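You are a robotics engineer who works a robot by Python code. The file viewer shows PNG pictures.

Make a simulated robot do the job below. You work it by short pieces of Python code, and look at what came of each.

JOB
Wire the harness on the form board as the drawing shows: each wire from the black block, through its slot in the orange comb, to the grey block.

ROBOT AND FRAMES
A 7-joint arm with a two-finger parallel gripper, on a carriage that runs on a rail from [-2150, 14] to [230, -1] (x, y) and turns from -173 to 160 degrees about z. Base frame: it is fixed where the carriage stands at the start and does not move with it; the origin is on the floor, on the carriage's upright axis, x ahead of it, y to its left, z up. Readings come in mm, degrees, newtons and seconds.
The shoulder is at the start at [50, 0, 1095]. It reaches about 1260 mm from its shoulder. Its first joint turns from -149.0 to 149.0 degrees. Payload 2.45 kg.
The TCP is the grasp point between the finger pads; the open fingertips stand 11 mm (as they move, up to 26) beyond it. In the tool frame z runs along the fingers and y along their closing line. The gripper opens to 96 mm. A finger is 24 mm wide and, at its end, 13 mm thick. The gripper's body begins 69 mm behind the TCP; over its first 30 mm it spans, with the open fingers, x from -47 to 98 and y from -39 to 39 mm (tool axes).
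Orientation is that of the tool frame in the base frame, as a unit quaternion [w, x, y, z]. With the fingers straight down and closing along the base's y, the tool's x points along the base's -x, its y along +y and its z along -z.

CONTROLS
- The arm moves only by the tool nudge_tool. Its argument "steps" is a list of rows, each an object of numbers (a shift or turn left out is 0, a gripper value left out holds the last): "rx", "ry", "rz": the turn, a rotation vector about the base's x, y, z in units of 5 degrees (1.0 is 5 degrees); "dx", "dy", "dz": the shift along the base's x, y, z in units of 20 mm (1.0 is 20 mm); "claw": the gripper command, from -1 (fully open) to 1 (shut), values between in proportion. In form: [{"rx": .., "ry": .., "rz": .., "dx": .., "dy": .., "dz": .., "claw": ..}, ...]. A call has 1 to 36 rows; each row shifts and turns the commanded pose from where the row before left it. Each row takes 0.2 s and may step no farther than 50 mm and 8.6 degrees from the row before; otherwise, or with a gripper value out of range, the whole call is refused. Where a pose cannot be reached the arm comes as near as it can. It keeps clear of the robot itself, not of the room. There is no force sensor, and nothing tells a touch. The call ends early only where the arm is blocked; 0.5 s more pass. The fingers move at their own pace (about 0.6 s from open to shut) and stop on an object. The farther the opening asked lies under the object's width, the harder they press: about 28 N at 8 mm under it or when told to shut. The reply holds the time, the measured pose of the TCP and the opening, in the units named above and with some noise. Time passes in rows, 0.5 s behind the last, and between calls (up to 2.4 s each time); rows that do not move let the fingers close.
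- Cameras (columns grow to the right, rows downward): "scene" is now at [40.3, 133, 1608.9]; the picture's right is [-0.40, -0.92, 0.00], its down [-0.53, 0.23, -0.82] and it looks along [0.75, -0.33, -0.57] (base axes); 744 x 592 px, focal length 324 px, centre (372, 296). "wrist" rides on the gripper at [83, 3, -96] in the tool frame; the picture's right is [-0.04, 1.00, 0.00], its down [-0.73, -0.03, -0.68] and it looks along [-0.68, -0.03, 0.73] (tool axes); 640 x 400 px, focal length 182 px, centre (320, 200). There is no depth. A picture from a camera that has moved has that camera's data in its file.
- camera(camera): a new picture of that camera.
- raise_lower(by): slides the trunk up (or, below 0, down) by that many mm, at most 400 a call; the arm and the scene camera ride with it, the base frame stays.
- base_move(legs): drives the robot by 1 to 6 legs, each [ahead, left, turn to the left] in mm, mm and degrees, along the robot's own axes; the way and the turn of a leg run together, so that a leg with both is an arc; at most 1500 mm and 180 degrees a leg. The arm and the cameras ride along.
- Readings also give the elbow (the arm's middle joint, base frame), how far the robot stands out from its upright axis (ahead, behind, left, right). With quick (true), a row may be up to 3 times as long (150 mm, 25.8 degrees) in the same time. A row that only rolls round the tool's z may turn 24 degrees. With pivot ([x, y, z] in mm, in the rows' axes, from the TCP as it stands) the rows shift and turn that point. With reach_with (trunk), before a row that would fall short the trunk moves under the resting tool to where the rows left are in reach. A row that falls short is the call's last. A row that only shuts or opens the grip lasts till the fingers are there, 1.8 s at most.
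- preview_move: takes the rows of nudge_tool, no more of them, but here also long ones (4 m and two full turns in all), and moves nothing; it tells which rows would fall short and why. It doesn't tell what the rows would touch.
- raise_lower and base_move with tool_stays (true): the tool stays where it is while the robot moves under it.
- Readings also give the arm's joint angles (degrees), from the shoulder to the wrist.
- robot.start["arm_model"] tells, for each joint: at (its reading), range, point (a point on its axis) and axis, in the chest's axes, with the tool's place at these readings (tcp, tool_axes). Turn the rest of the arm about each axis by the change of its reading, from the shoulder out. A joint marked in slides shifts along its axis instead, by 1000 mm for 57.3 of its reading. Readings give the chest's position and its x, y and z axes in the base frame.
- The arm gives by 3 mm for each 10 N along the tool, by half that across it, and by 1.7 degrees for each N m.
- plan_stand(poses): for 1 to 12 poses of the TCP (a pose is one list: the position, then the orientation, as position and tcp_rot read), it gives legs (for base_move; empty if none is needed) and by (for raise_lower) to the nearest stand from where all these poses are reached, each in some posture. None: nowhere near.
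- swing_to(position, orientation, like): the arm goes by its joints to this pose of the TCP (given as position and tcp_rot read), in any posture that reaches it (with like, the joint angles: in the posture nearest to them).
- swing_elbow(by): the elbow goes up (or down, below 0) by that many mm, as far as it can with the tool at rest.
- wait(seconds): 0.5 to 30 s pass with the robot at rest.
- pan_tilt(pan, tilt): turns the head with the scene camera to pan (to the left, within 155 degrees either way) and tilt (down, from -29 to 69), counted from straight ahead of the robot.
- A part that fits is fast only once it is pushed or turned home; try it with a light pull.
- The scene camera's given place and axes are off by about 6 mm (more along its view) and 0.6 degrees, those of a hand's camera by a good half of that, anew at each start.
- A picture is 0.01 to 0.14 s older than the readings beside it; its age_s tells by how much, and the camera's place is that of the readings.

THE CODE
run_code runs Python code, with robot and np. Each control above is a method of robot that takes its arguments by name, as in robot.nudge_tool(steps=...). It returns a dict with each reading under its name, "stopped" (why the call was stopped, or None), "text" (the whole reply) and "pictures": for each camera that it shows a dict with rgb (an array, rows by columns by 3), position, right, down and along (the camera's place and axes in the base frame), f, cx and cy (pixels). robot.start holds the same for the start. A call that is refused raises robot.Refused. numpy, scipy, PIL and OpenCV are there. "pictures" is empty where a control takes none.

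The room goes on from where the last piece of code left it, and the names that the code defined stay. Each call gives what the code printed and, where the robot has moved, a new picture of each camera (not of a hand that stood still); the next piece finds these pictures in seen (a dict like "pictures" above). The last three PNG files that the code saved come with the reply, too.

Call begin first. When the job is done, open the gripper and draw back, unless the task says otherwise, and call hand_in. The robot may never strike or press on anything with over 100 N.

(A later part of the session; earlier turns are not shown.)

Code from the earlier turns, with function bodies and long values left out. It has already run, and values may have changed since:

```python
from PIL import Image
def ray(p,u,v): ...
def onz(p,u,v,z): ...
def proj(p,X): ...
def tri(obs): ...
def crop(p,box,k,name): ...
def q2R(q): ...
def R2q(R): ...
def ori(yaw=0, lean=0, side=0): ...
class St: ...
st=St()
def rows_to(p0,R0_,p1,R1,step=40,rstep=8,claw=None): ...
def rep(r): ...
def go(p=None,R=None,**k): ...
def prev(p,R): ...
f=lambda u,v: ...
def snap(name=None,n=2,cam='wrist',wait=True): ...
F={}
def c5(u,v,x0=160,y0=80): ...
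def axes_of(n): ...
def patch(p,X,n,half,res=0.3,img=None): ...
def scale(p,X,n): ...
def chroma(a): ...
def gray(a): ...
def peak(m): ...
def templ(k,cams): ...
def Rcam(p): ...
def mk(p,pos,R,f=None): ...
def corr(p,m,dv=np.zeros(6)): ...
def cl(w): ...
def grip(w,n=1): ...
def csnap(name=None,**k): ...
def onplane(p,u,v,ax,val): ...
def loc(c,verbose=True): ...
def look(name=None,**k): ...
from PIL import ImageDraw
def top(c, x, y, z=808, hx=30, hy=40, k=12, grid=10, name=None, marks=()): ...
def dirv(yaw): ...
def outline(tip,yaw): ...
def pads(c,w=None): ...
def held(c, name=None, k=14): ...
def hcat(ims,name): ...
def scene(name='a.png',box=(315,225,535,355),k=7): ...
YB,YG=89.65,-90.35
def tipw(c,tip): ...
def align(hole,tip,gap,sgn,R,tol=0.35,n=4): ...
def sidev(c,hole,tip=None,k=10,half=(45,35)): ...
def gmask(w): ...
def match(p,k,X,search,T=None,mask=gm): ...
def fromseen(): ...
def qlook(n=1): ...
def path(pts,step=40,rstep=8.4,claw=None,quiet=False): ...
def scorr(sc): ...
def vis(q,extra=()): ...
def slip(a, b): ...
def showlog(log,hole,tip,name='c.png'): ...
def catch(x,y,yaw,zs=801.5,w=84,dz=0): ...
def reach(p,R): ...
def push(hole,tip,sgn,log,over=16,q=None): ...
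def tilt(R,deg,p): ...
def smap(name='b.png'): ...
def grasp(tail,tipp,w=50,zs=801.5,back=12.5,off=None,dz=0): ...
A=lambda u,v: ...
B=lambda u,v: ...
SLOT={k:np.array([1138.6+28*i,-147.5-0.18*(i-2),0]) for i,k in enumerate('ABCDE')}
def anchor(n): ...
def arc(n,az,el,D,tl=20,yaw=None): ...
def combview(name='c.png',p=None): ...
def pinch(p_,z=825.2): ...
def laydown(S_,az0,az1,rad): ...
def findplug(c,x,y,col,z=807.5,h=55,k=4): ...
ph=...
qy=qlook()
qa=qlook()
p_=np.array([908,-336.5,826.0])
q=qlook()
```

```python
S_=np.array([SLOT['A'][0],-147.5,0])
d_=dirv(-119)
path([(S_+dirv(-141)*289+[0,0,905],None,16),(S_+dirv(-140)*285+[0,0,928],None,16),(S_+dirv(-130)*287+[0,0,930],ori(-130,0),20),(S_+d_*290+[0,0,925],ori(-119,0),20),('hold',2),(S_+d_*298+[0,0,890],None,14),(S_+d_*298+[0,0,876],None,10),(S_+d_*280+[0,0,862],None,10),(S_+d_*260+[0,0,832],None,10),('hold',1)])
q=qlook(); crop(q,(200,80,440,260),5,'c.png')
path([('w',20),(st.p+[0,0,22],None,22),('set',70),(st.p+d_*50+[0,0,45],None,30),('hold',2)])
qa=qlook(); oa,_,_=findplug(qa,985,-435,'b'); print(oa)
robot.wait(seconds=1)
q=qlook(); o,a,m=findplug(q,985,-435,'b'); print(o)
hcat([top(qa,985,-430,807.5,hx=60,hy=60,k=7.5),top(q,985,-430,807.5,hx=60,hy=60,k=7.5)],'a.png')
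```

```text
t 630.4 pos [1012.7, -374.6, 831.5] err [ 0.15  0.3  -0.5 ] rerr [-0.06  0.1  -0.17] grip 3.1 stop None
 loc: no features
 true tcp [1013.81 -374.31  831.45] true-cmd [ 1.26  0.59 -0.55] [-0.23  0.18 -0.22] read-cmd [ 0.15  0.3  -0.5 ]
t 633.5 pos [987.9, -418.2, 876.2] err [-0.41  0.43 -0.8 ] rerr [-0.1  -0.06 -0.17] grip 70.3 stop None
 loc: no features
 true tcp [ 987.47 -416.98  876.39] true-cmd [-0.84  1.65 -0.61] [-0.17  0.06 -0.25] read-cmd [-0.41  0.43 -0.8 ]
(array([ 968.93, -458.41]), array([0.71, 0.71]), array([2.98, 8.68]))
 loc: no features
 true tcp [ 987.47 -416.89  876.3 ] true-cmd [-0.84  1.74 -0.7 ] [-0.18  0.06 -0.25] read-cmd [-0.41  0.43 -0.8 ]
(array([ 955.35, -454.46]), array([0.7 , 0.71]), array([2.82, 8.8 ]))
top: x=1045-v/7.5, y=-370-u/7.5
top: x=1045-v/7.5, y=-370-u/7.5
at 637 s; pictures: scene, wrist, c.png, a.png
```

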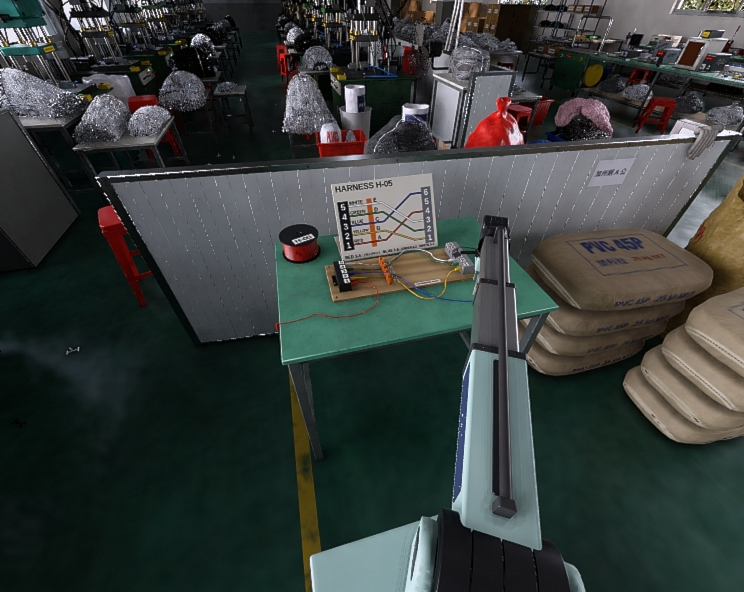

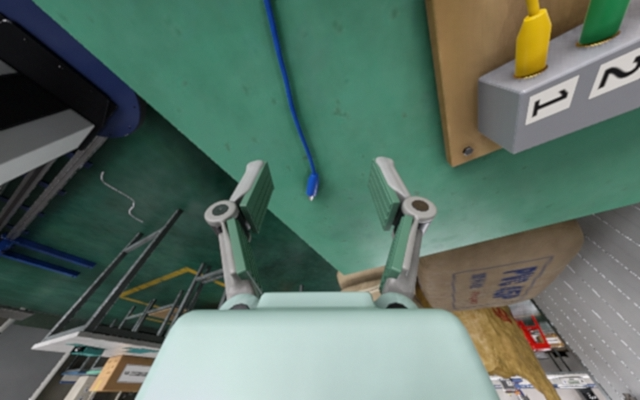

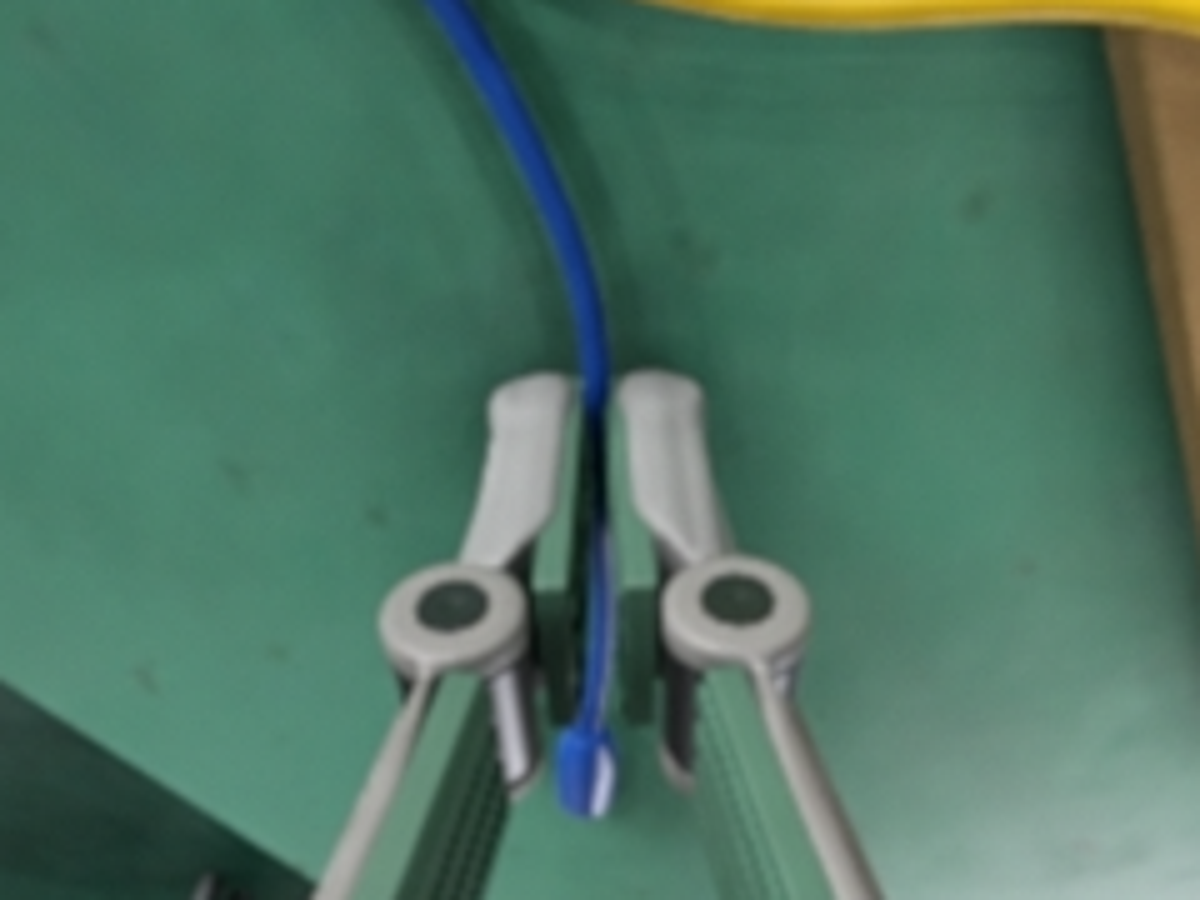

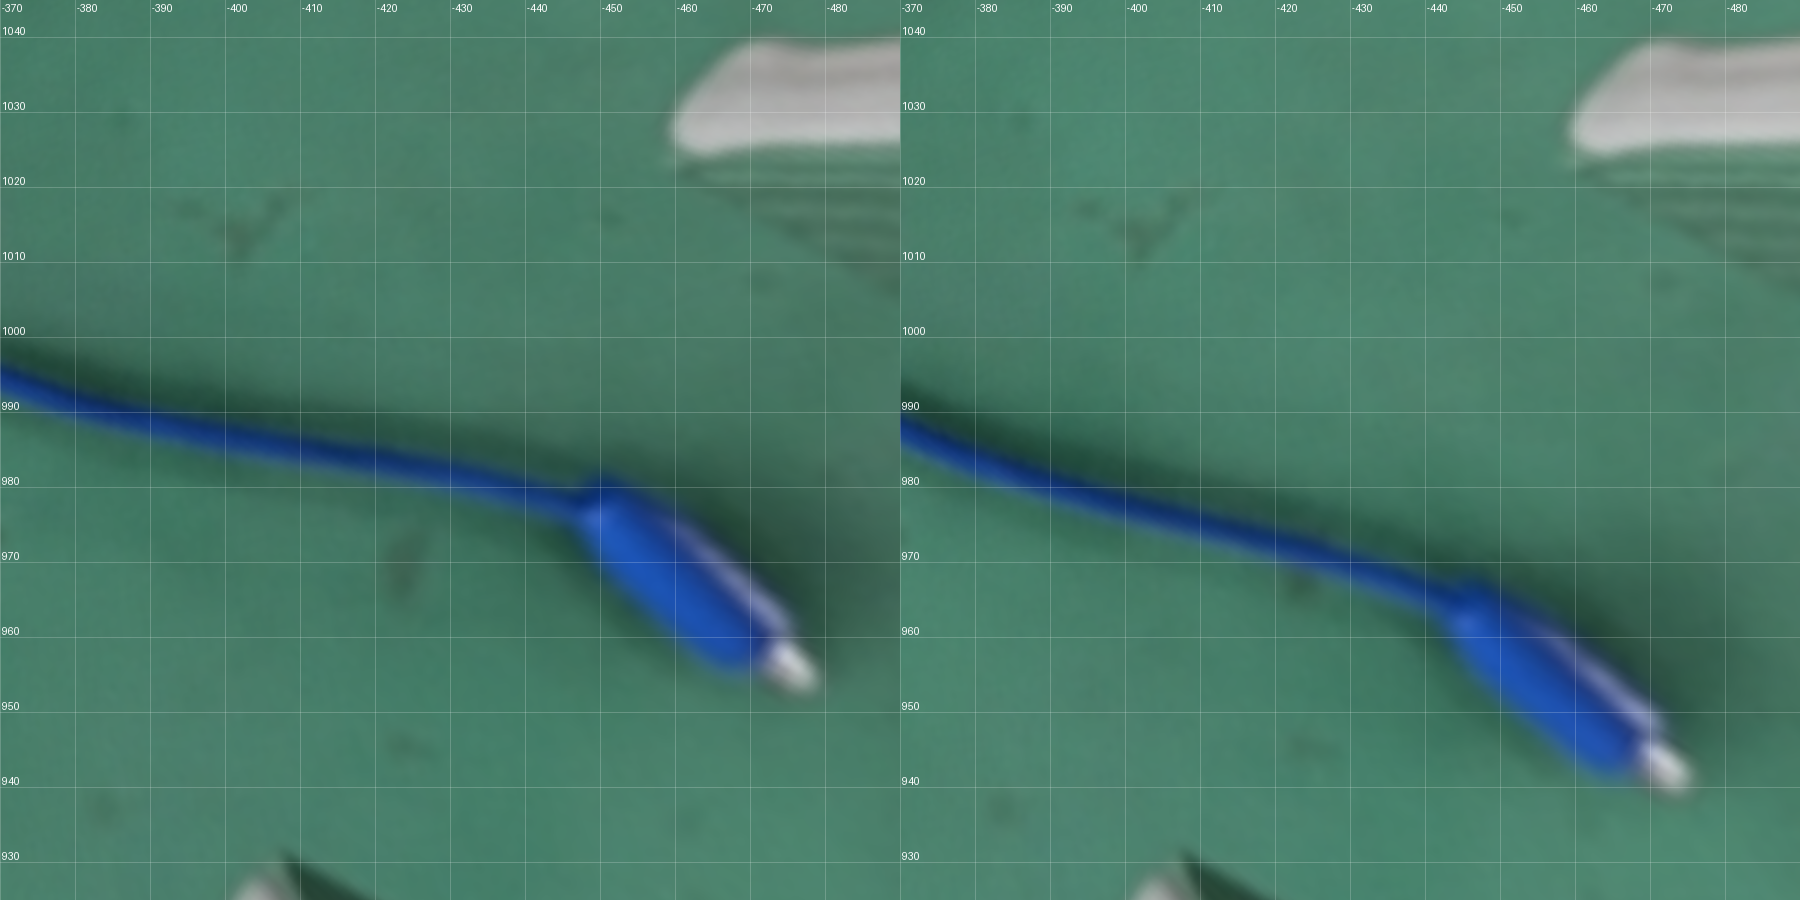

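```python
c_old=o[0].copy()
q=qlook(); o,a,m=findplug(q,945,-450,'b'); print(o)
cen,d,sd=o
if d@dirv(-130)[:2]<0: d=-d
yaw=np.degrees(np.arctan2(d[1],d[0]))+5; d=dirv(yaw)[:2]
v=np.clip((cen-c_old)*0.6,-10,10)
assert 5<sd[1]<11 and cen[0]>890
tail=cen+v-14*d
grasp(tail,tail+39*d,w=76,back=11.5)
path([(st.p+[4,4,22],None,12),('hold',1)])
q=qlook(); vis(q)
```

```text
loc: no features
 true tcp [ 987.47 -416.89  876.3 ] true-cmd [-0.84  1.74 -0.7 ] [-0.18  0.06 -0.25] read-cmd [-0.41  0.43 -0.8 ]
(array([ 955.03, -454.89]), array([0.68, 0.73]), array([2.83, 8.75]))
len 38.99999999999998 yaw -128.04920833644343 at [ 956.39 -453.17] off [-0.59  1.05 -0.49]
t 642.6 pos [957.1, -452.6, 828.9] err [ 0.12  1.62 -0.79] rerr [-0.05  0.1   0.  ] grip 12.1 stop None
t 643.5 pos [959.2, -449.9, 852.4] err [-1.78  0.32  0.71] rerr [-0.05  0.1   0.  ] grip 12.1 stop None
 loc: no features
 true tcp [ 960.39 -449.38  850.34] true-cmd [-0.59  0.84 -1.35] [-0.15  0.16 -0.2 ] read-cmd [-1.78  0.32  0.71]
at 644 s; pictures: scene, wrist, a.png
```

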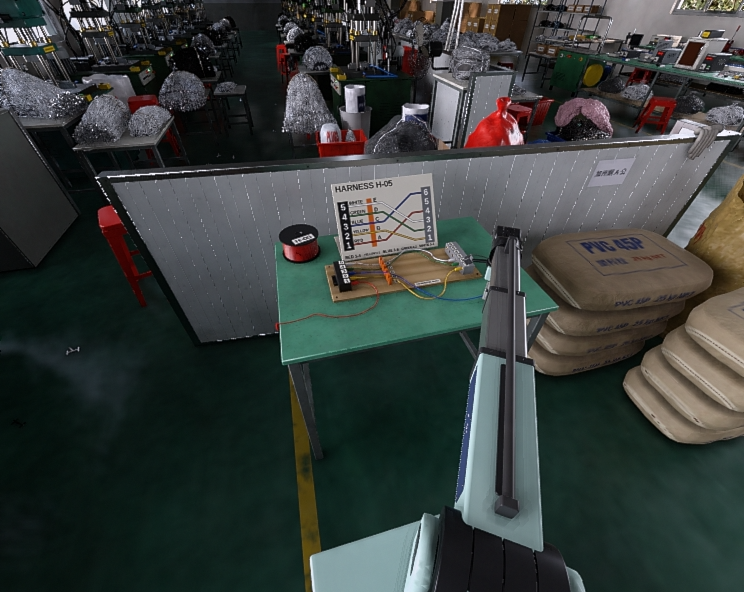

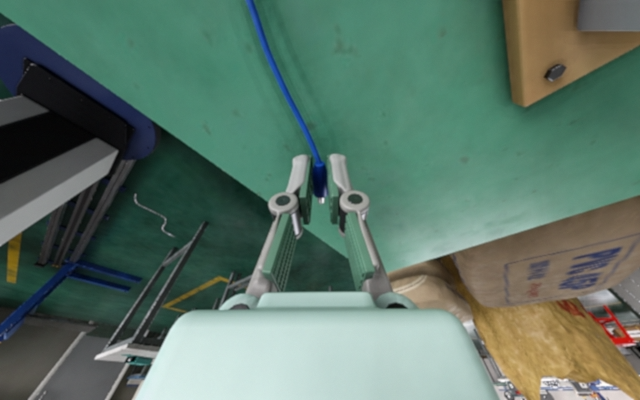

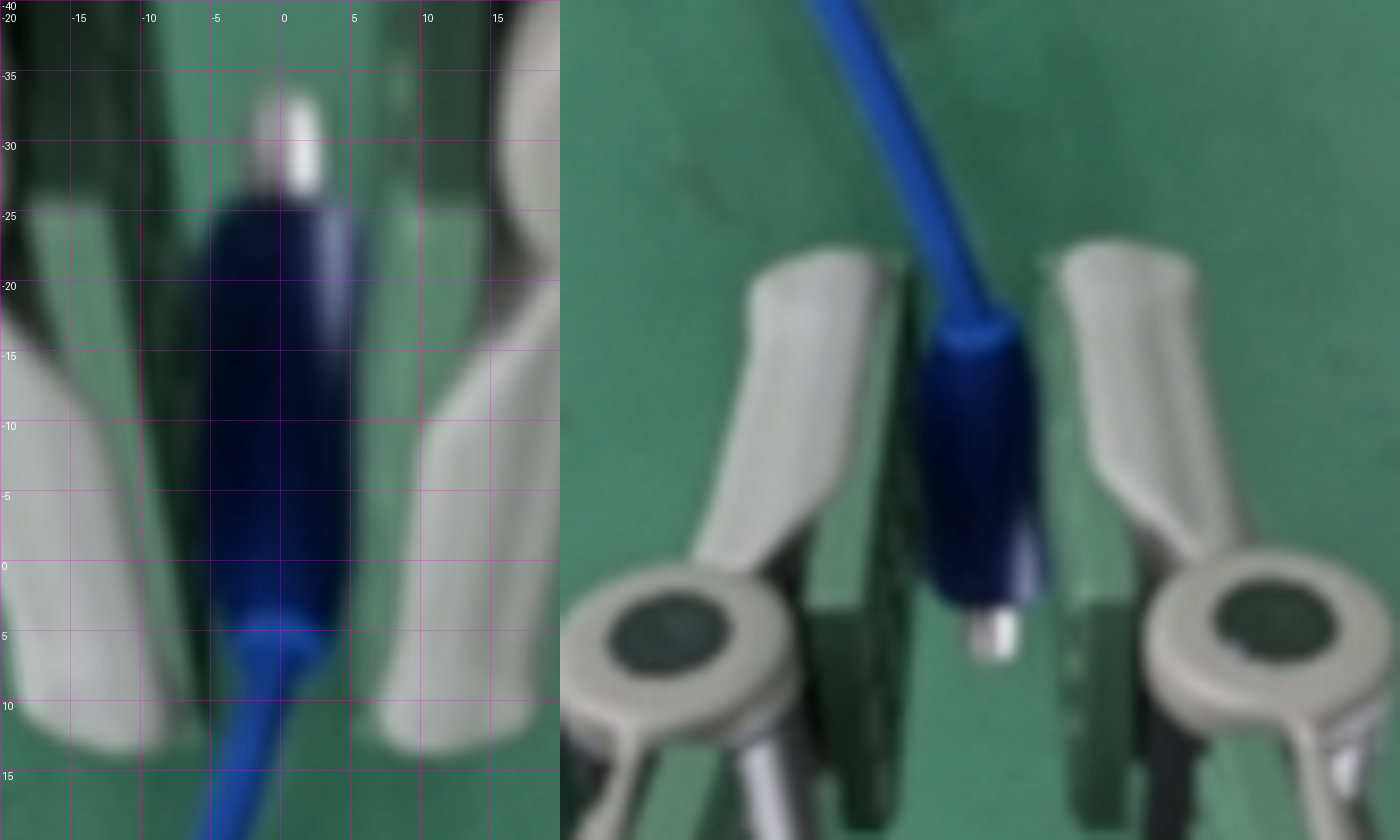

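```python
crop(seen['scene'],(370,250,490,320),14,'c.png')
tip=np.array([-33.3,0.2,20.6]); tailT=np.array([6.2,0,21.6])
for s in (0,4,6,8,10,12,-6,-10):
    R=ori(YG,-1.5,s); P=F['gh6'][0]-R.apply(tip)
    print(s,R.apply([0,0,1]).round(2),P.round(1),reach(P+[0,8,0],R),reach(P+[0,-20,0],R), reach(P+[0,8,35],R))
print(anchor(3))
```

```text
0 [ 0.    0.03 -1.  ] [1262.4 -400.1  859. ] (np.float64(1064.7), np.float64(89.5)) (np.float64(1075.5), np.float64(89.5)) (np.float64(1064.6), np.float64(91.4))
4 [-0.07  0.03 -1.  ] [1263.8 -400.1  859. ] (np.float64(1080.1), np.float64(93.2)) (np.float64(1090.7), np.float64(93.2)) (np.float64(1080.0), np.float64(95.1))
6 [-0.1   0.03 -0.99] [1264.5 -400.1  858.9] (np.float64(1087.8), np.float64(95.0)) (np.float64(1098.3), np.float64(95.0)) (np.float64(1087.7), np.float64(96.9))
8 [-0.14  0.03 -0.99] [1265.2 -400.1  858.9] (np.float64(1095.5), np.float64(96.9)) (np.float64(1105.9), np.float64(96.8)) (np.float64(1095.4), np.float64(98.7))
10 [-0.17  0.03 -0.98] [1265.9 -400.1  858.8] (np.float64(1103.2), np.float64(98.7)) (np.float64(1113.5), np.float64(98.6)) (np.float64(1103.0), np.float64(100.5))
12 [-0.21  0.03 -0.98] [1266.6 -400.1  858.6] (np.float64(1110.8), np.float64(100.5)) (np.float64(1121.1), np.float64(100.4)) (np.float64(1110.5), np.float64(102.3))
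-6 [ 0.1   0.03 -0.99] [1260.2 -400.1  858.9] (np.float64(1041.7), np.float64(83.8)) (np.float64(1052.7), np.float64(83.9)) (np.float64(1041.6), np.float64(85.8))
-10 [ 0.17  0.02 -0.98] [1258.8 -400.   858.7] (np.float64(1026.5), np.float64(80.0)) (np.float64(1037.7), np.float64(80.2)) (np.float64(1026.3), np.float64(82.0))
[1195.39  -31.37  836.75]
at 644 s; pictures: c.png
```

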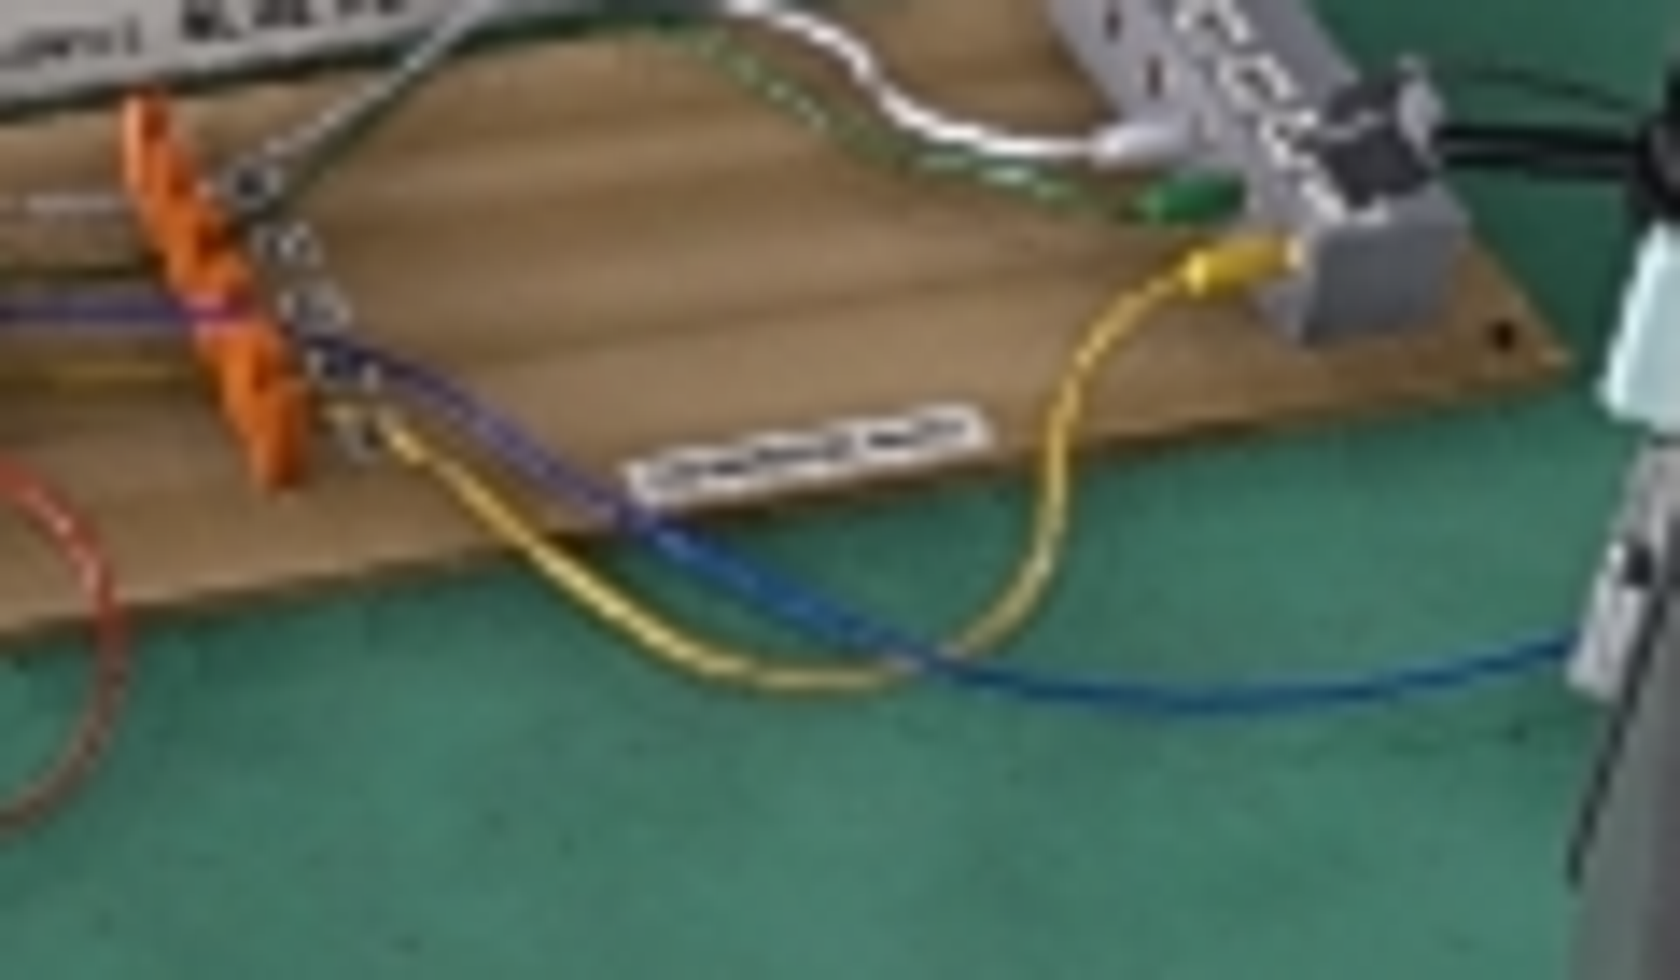

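```python
n=3
pts=[(st.p+[4,7,30],None,25),(*arc(n,-118,15,467,5),30),(*arc(n,-115,30,470,10),30),(*arc(n,-108,42,475,16),30),(*arc(n,-98,42,478),30),(*arc(n,-90.3,42,480),30),('hold',2)]+[(*arc(n,-90.3,e,483),s) for e,s in((32,28),(24,22),(18,17),(12,17),(6,17))]
path(pts+[('hold',2)])
q=qlook(); vis(q)
def combmark(name='c.png'):
    crop(seen['scene'],(335,245,475,300),12,name)
    sc=scorr(seen['scene']); im=Image.open(name).convert('RGB'); d=ImageDraw.Draw(im)
    for k_ in 'ABCDE':
        for z_ in (820,844):
            u,v=(proj(sc,np.array([SLOT[k_][0],-147.5,z_]))-[335,245])*12; d.ellipse([u-3,v-3,u+3,v+3],outline='cyan'); d.text((u+5,v-5),k_,fill='cyan')
    im.save(name)
```

```text
t 652.2 pos [1186.7, -512.5, 907.6] err [ 0.47  1.74 -0.95] rerr [ 0.16  0.15 -0.1 ] grip 11.7 stop None
 loc 5 ['gl2', 'gl3', 'gl4', 'gl5', 'gl6'] d [-0.33 -0.56  0.25 -0.03 -0.   -0.06] maxres 0.34
 true tcp [1188.2  -511.81  908.25] true-cmd [ 1.98  2.43 -0.3 ] [ 0.06  0.12 -0.17] read-cmd [ 0.47  1.74 -0.95]
at 652 s; pictures: scene, wrist, a.png
```

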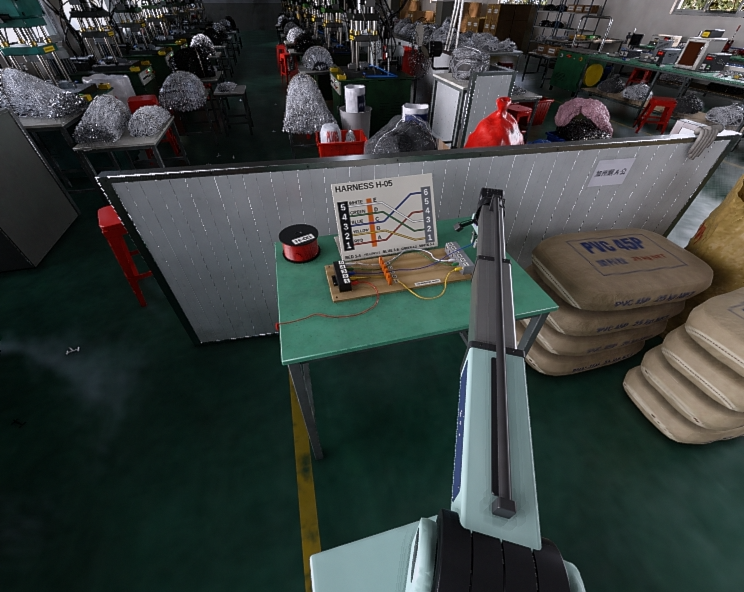

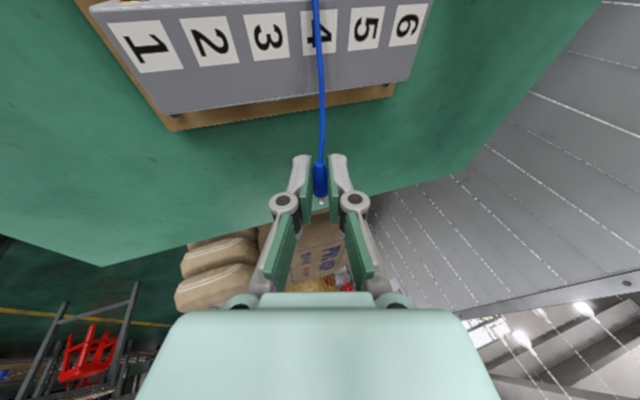

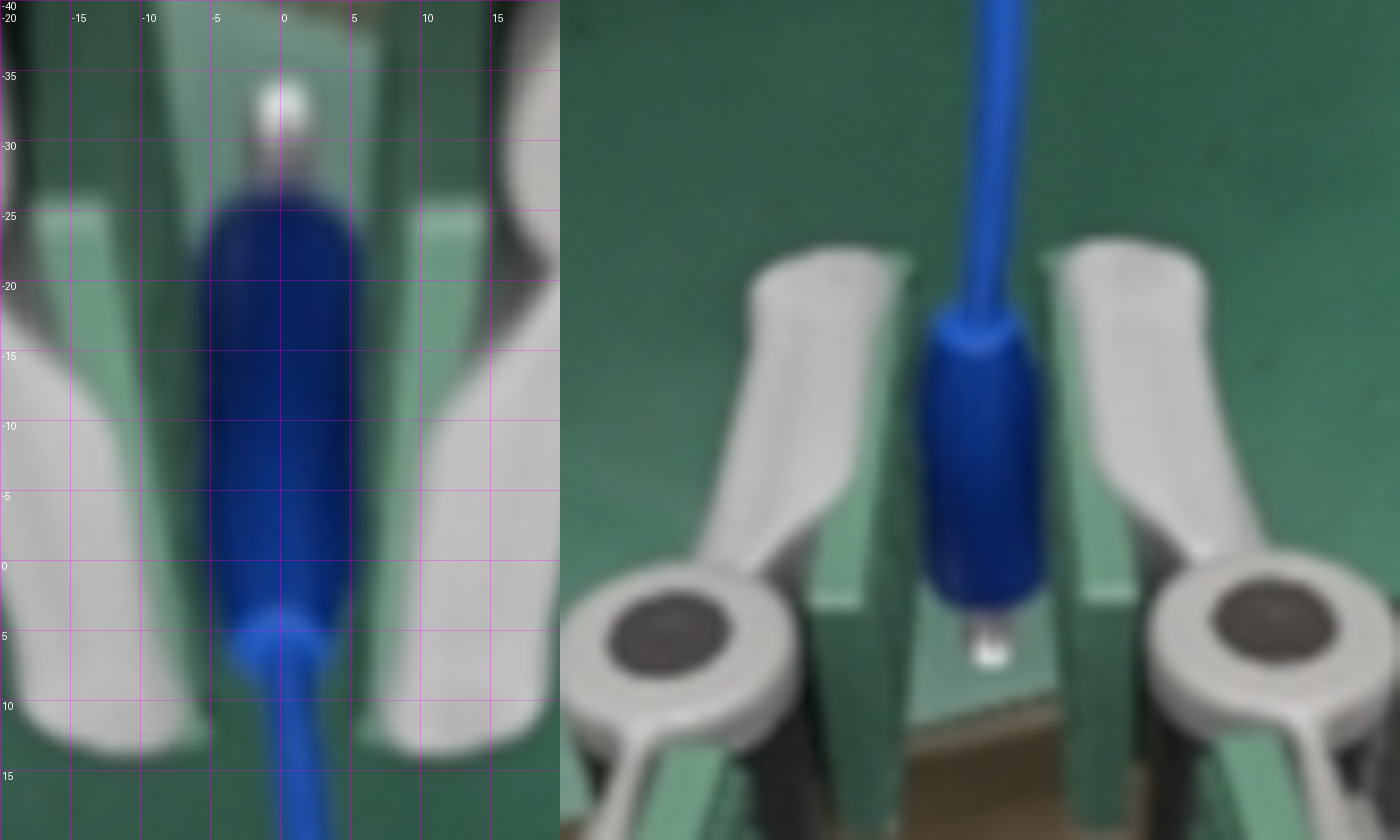

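```python
combmark()
```

```text
at 652 s; pictures: c.png
```

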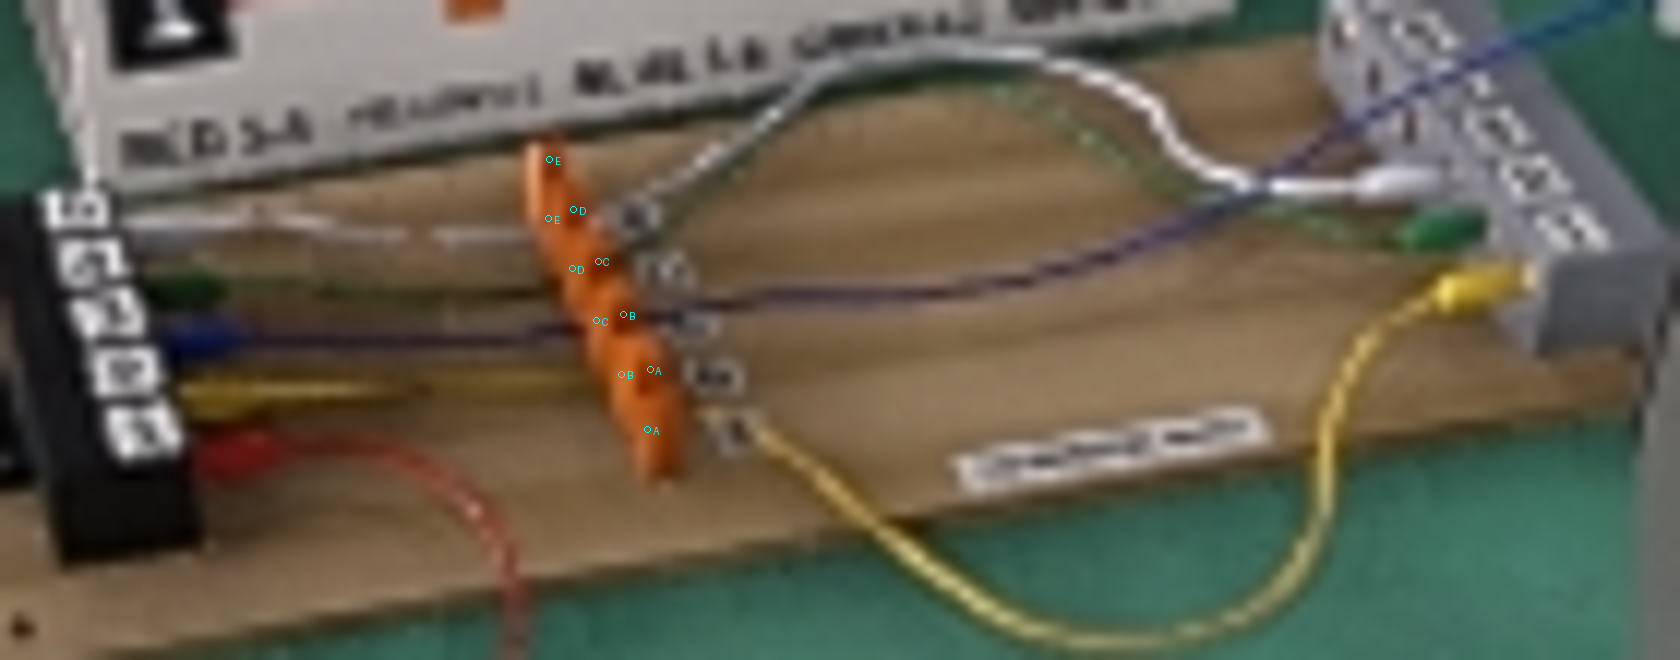

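```python
tip=np.array([-33.6,0.1,20.5])
R=ori(YG,-2,-11); P=F['gh6'][0]-R.apply(tip)+[0,8,0]+np.array([-0.5,-1,0.3])
pts=[(np.array([1232,-480,902]),tilt(ori(-86,0),18,[1232,-480,0]),25),(np.array([1256,-430,896]),ori(-88,2,-14),22),(P+[2,2,30],ori(-88,-2,-11),18),(P+[0,2,12],R,10),(P,R,6)]
for p_,R_,_ in pts: print(p_.round(1),reach(p_,R_))
assert all(reach(p_,R_)[0]<1048 for p_,R_,_ in pts)
path(pts+[('hold',1)])
q=qlook(); print(F['gh6'][0]-tipw(q,tip))
hcat([held(q),sidev(q,'gh6',tip,k=12,half=(40,35))],'a.png')
```

```text
[1232 -480  902] (np.float64(1003.8), np.float64(72.7))
[1256 -430  896] (np.float64(1020.9), np.float64(77.2))
[1260.1 -390.9  889.1] (np.float64(1025.3), np.float64(81.2))
[1258.1 -390.9  871.1] (np.float64(1022.5), np.float64(80.0))
[1258.1 -392.9  859.1] (np.float64(1023.5), np.float64(79.3))
t 655.6 pos [1258.2, -392.2, 857.6] err [ 0.15  0.72 -1.54] rerr [-0.24  0.22 -0.13] grip 11.7 stop None
 loc 5 ['gl1', 'gl2', 'gl3', 'gh4', 'gl6'] d [ 0.87  0.04 -0.08 -0.    0.06 -0.07] maxres 0.14
 true tcp [1258.23 -391.31  858.37] true-cmd [ 0.18  1.62 -0.77] [-0.19  0.23 -0.19] read-cmd [ 0.15  0.72 -1.54]
[ 0.52 -8.53  0.38]
at 656 s; pictures: scene, wrist, a.png
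```

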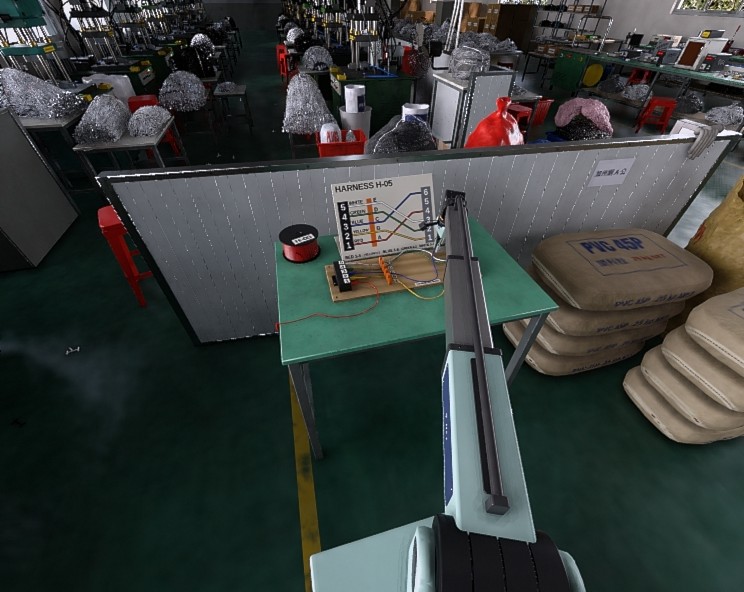

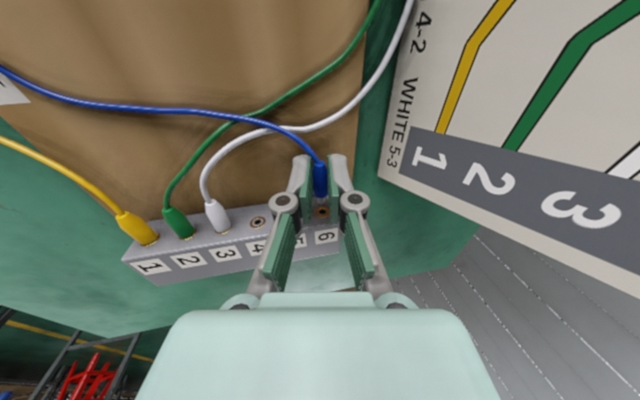

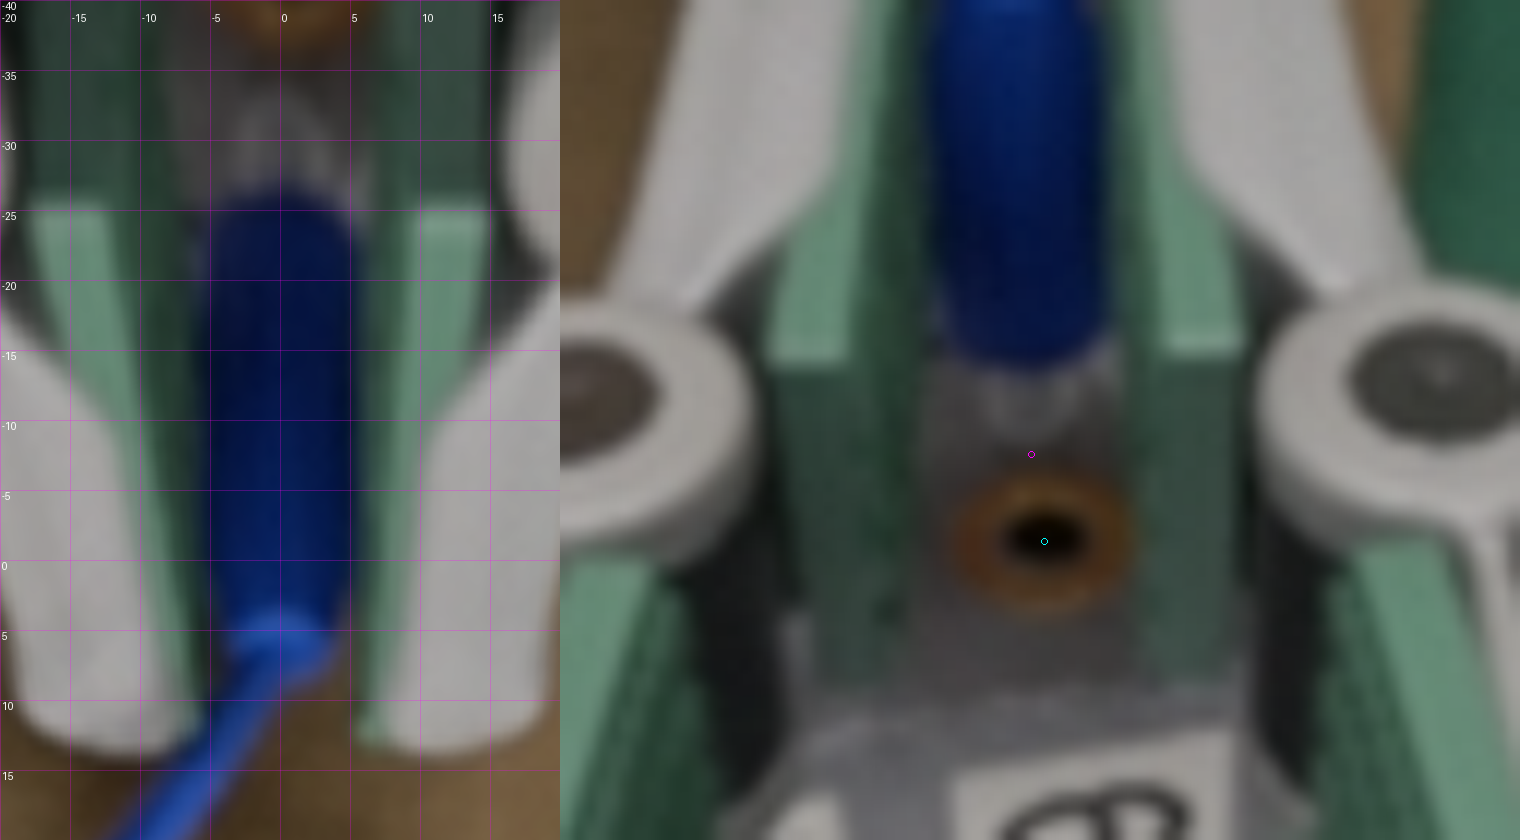

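```python
log=[]
tip=np.array([-33.3,0.0,20.6])
try:
    ph=push('gh6',tip,-1,log,q=q)
finally:
    showlog(log[-4:],'gh6',tip)
```

```text
tip err [ 0.6  -3.84  0.48]
 loc 5 ['gl1', 'gl2', 'gl3', 'gh4', 'gl6'] d [-0.21 -0.13 -0.12 -0.    0.15 -0.14] maxres 0.15
 true tcp [1258.77 -394.96  858.48] true-cmd [ 0.12  1.8  -1.14] [-0.16  0.29 -0.27] read-cmd [-0.65 -0.14 -1.72]
  tip err [ 0.12 -0.19  0.39]
 loc 5 ['gl1', 'gl2', 'gl3', 'gh4', 'gl4'] d [ 1.67  0.16  0.33 -0.02  0.01 -0.1 ] maxres 0.17
 true tcp [1259.68 -405.53  859.64] true-cmd [ 0.91 12.42 -0.37] [0.68 0.43 0.02] read-cmd [ 0.13 10.96 -0.41]
  depth 5.049059864598519 slip (np.float64(0.0), 0.9887147545814514) lat [-0.9   5.05 -0.28]
 loc 5 ['gl1', 'gl2', 'gl3', 'gh4', 'gl4'] d [ 0.86  0.55  0.12  0.    0.06 -0.09] maxres 0.22
 true tcp [1259.75 -405.71  859.85] true-cmd [ 0.98 14.74 -0.15] [1.02 0.45 0.17] read-cmd [ 0.23 13.16 -0.21]
  depth 5.088613811601931 slip (np.float64(0.10625), 0.9925708770751953) lat [-1.05  5.09 -0.3 ]
Traceback (most recent call last):
  File "code145", line 4, in <module>
    ph=push('gh6',tip,-1,log,q=q)
  File "code55", line 17, in push
    if d-max(sl[0],0)<9.6: raise RuntimeError('not home')
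                           ^^^^^^^^^^^^^^^^^^^^^^^^^^^^^^
RuntimeError: not home
at 658 s; pictures: scene, wrist, c.png
```

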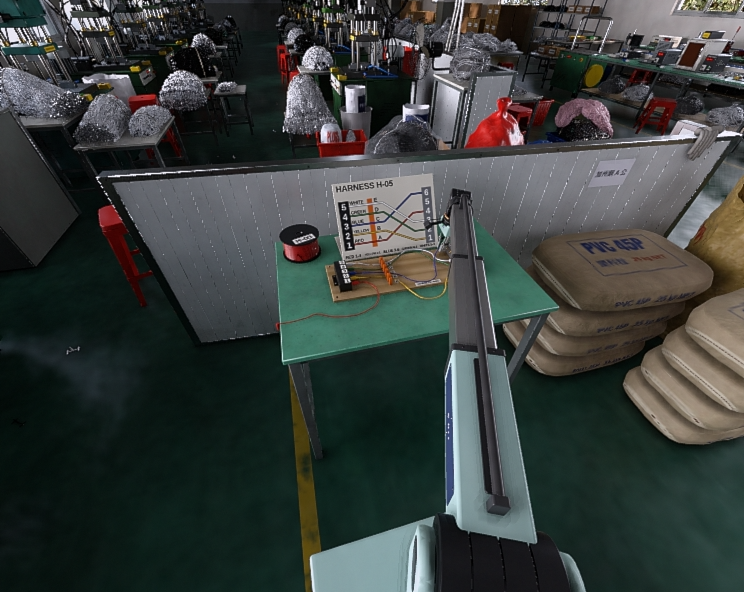

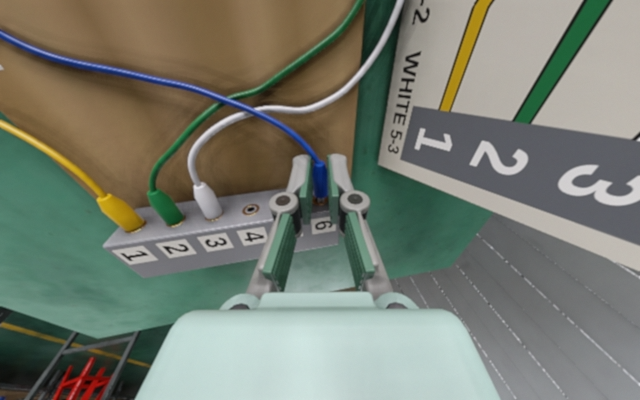

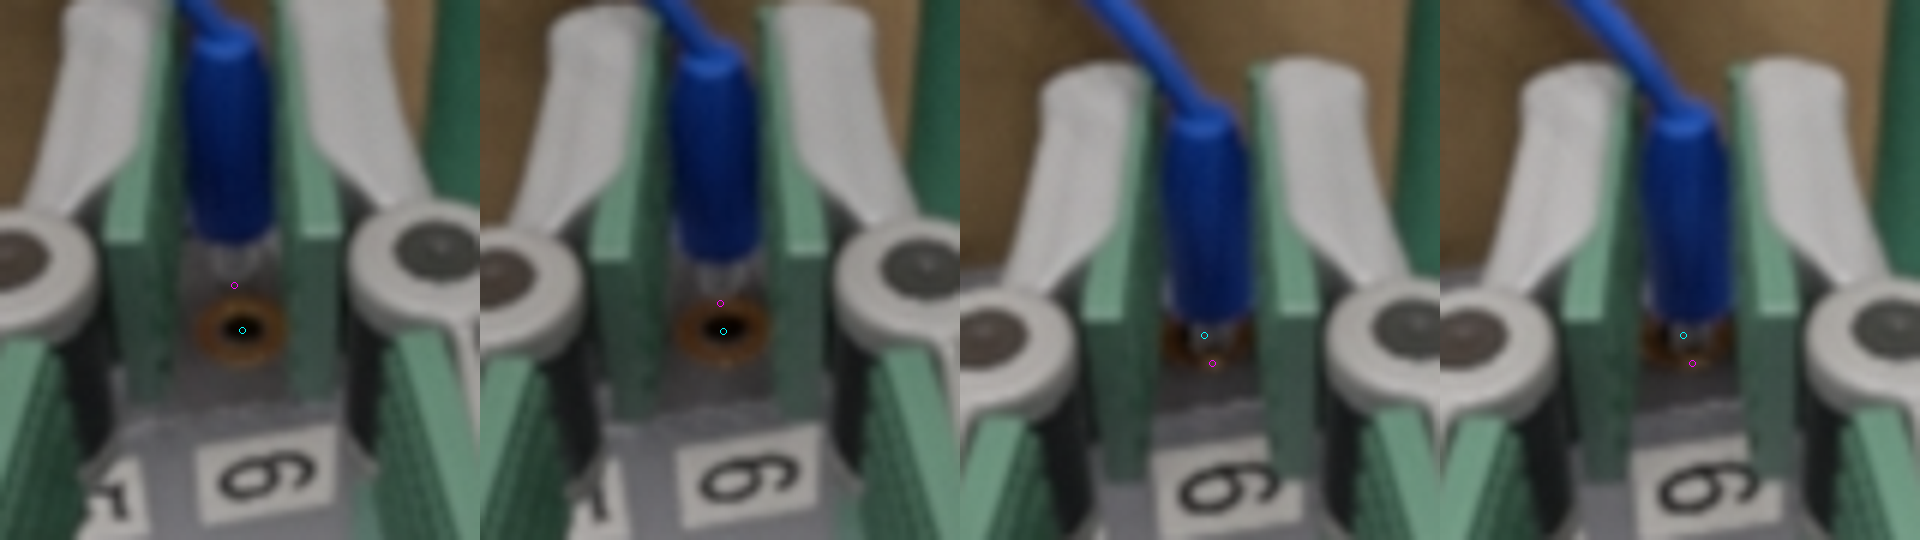

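```python
qs=log[-1]
path([(st.p+[0,24,0],None,6),('hold',1)])
q=qlook(); print(F['gh6'][0]-tipw(q,tip))
def zoom(c,hole,k=24,h=16):
    u,v=proj(c,F[hole][0]); box=(int(u-h),int(v-h-4),int(u+h),int(v+h-4))
    a=np.array(Image.fromarray(c['rgb']).crop(box).resize((2*h*k,2*h*k),Image.LANCZOS)).astype(float)
    return Image.fromarray((255*(np.clip(a/150,0,1))**0.7).astype(np.uint8))
hcat([zoom(qs,'gh6'),zoom(q,'gh6')],'a.png')
```

```text
t 659.7 pos [1258.2, -395.4, 858.6] err [-0.57  1.06 -1.41] rerr [-0.26  0.21  0.03] grip 11.7 stop None
 loc 5 ['gl1', 'gl2', 'gl3', 'gh4', 'gl6'] d [ 0.04 -0.32  0.1  -0.02  0.06 -0.16] maxres 0.11
 true tcp [1259.35 -395.46  858.98] true-cmd [ 0.58  1.   -1.03] [-0.28  0.26 -0.28] read-cmd [-0.57  1.06 -1.41]
[-0.46 -4.65 -0.18]
at 660 s; pictures: scene, wrist, a.png
```

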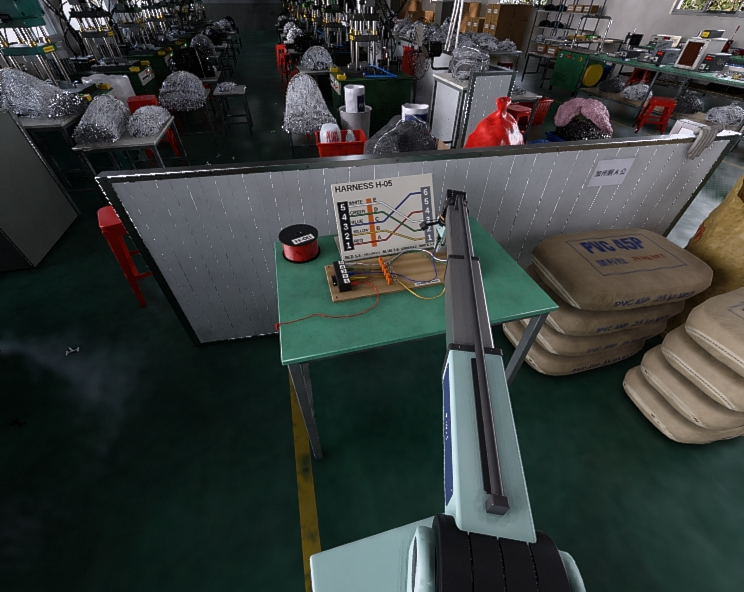

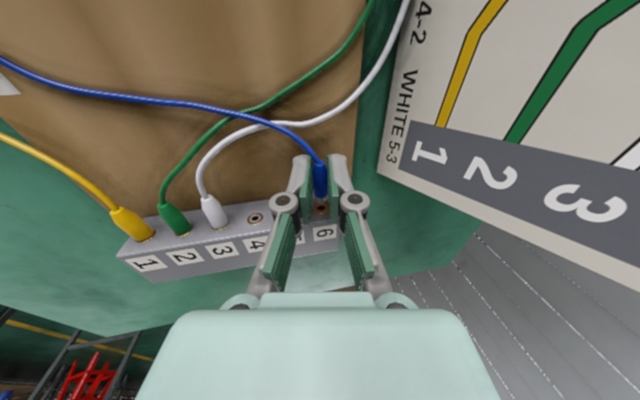

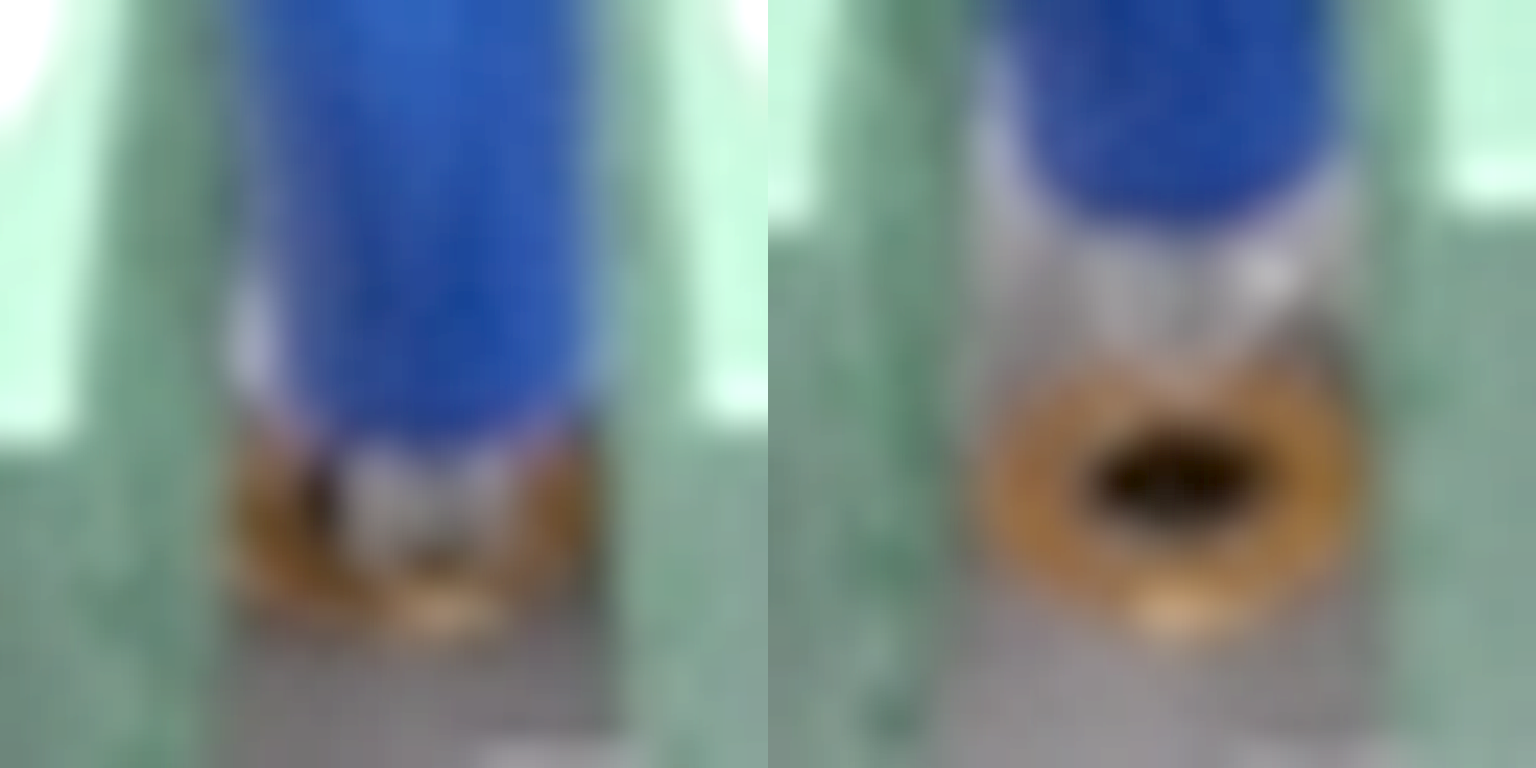

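```python
tip=np.array([-30.7,0.2,18.0]); H=F['gh6'][0]
log=[]
e=H+[-0.4,3,0]-tipw(q,tip); print(e)
path([(st.p+e,None,3),('hold',1)],quiet=True)
q=qlook(); log.append(q); e=H+[-0.4,3,0]-tipw(q,tip); print('err',e); q0=q
e[1]=0
path([(st.p+e+[0,-9,0],None,3),('hold',1)],quiet=True)
q=qlook(); log.append(q); print('H-tip',H-tipw(q,tip))
hcat([zoom(c_,'gh6') for c_ in log],'a.png')
```

```text
[-0.6  -4.17 -2.85]
 loc 5 ['gl1', 'gl2', 'gl3', 'gh4', 'gl6'] d [ 0.16  0.48 -0.01  0.01  0.18 -0.19] maxres 0.19
 true tcp [1258.6  -398.09  856.96] true-cmd [ 0.43  2.53 -0.2 ] [-0.13  0.27 -0.25] read-cmd [-0.77  2.63  0.74]
err [ 0.13 -1.59 -0.75]
 loc 4 ['gl1', 'gl2', 'gl3', 'gh4'] d [ 0.12  0.1   0.2  -0.01  0.01 -0.09] maxres 0.15
 true tcp [1259.33 -406.5   856.33] true-cmd [ 1.03  3.13 -0.08] [-0.11  0.25 -0.13] read-cmd [ 0.8   2.03 -0.91]
H-tip [-0.27  3.81 -0.11]
at 661 s; pictures: scene, wrist, a.png
```

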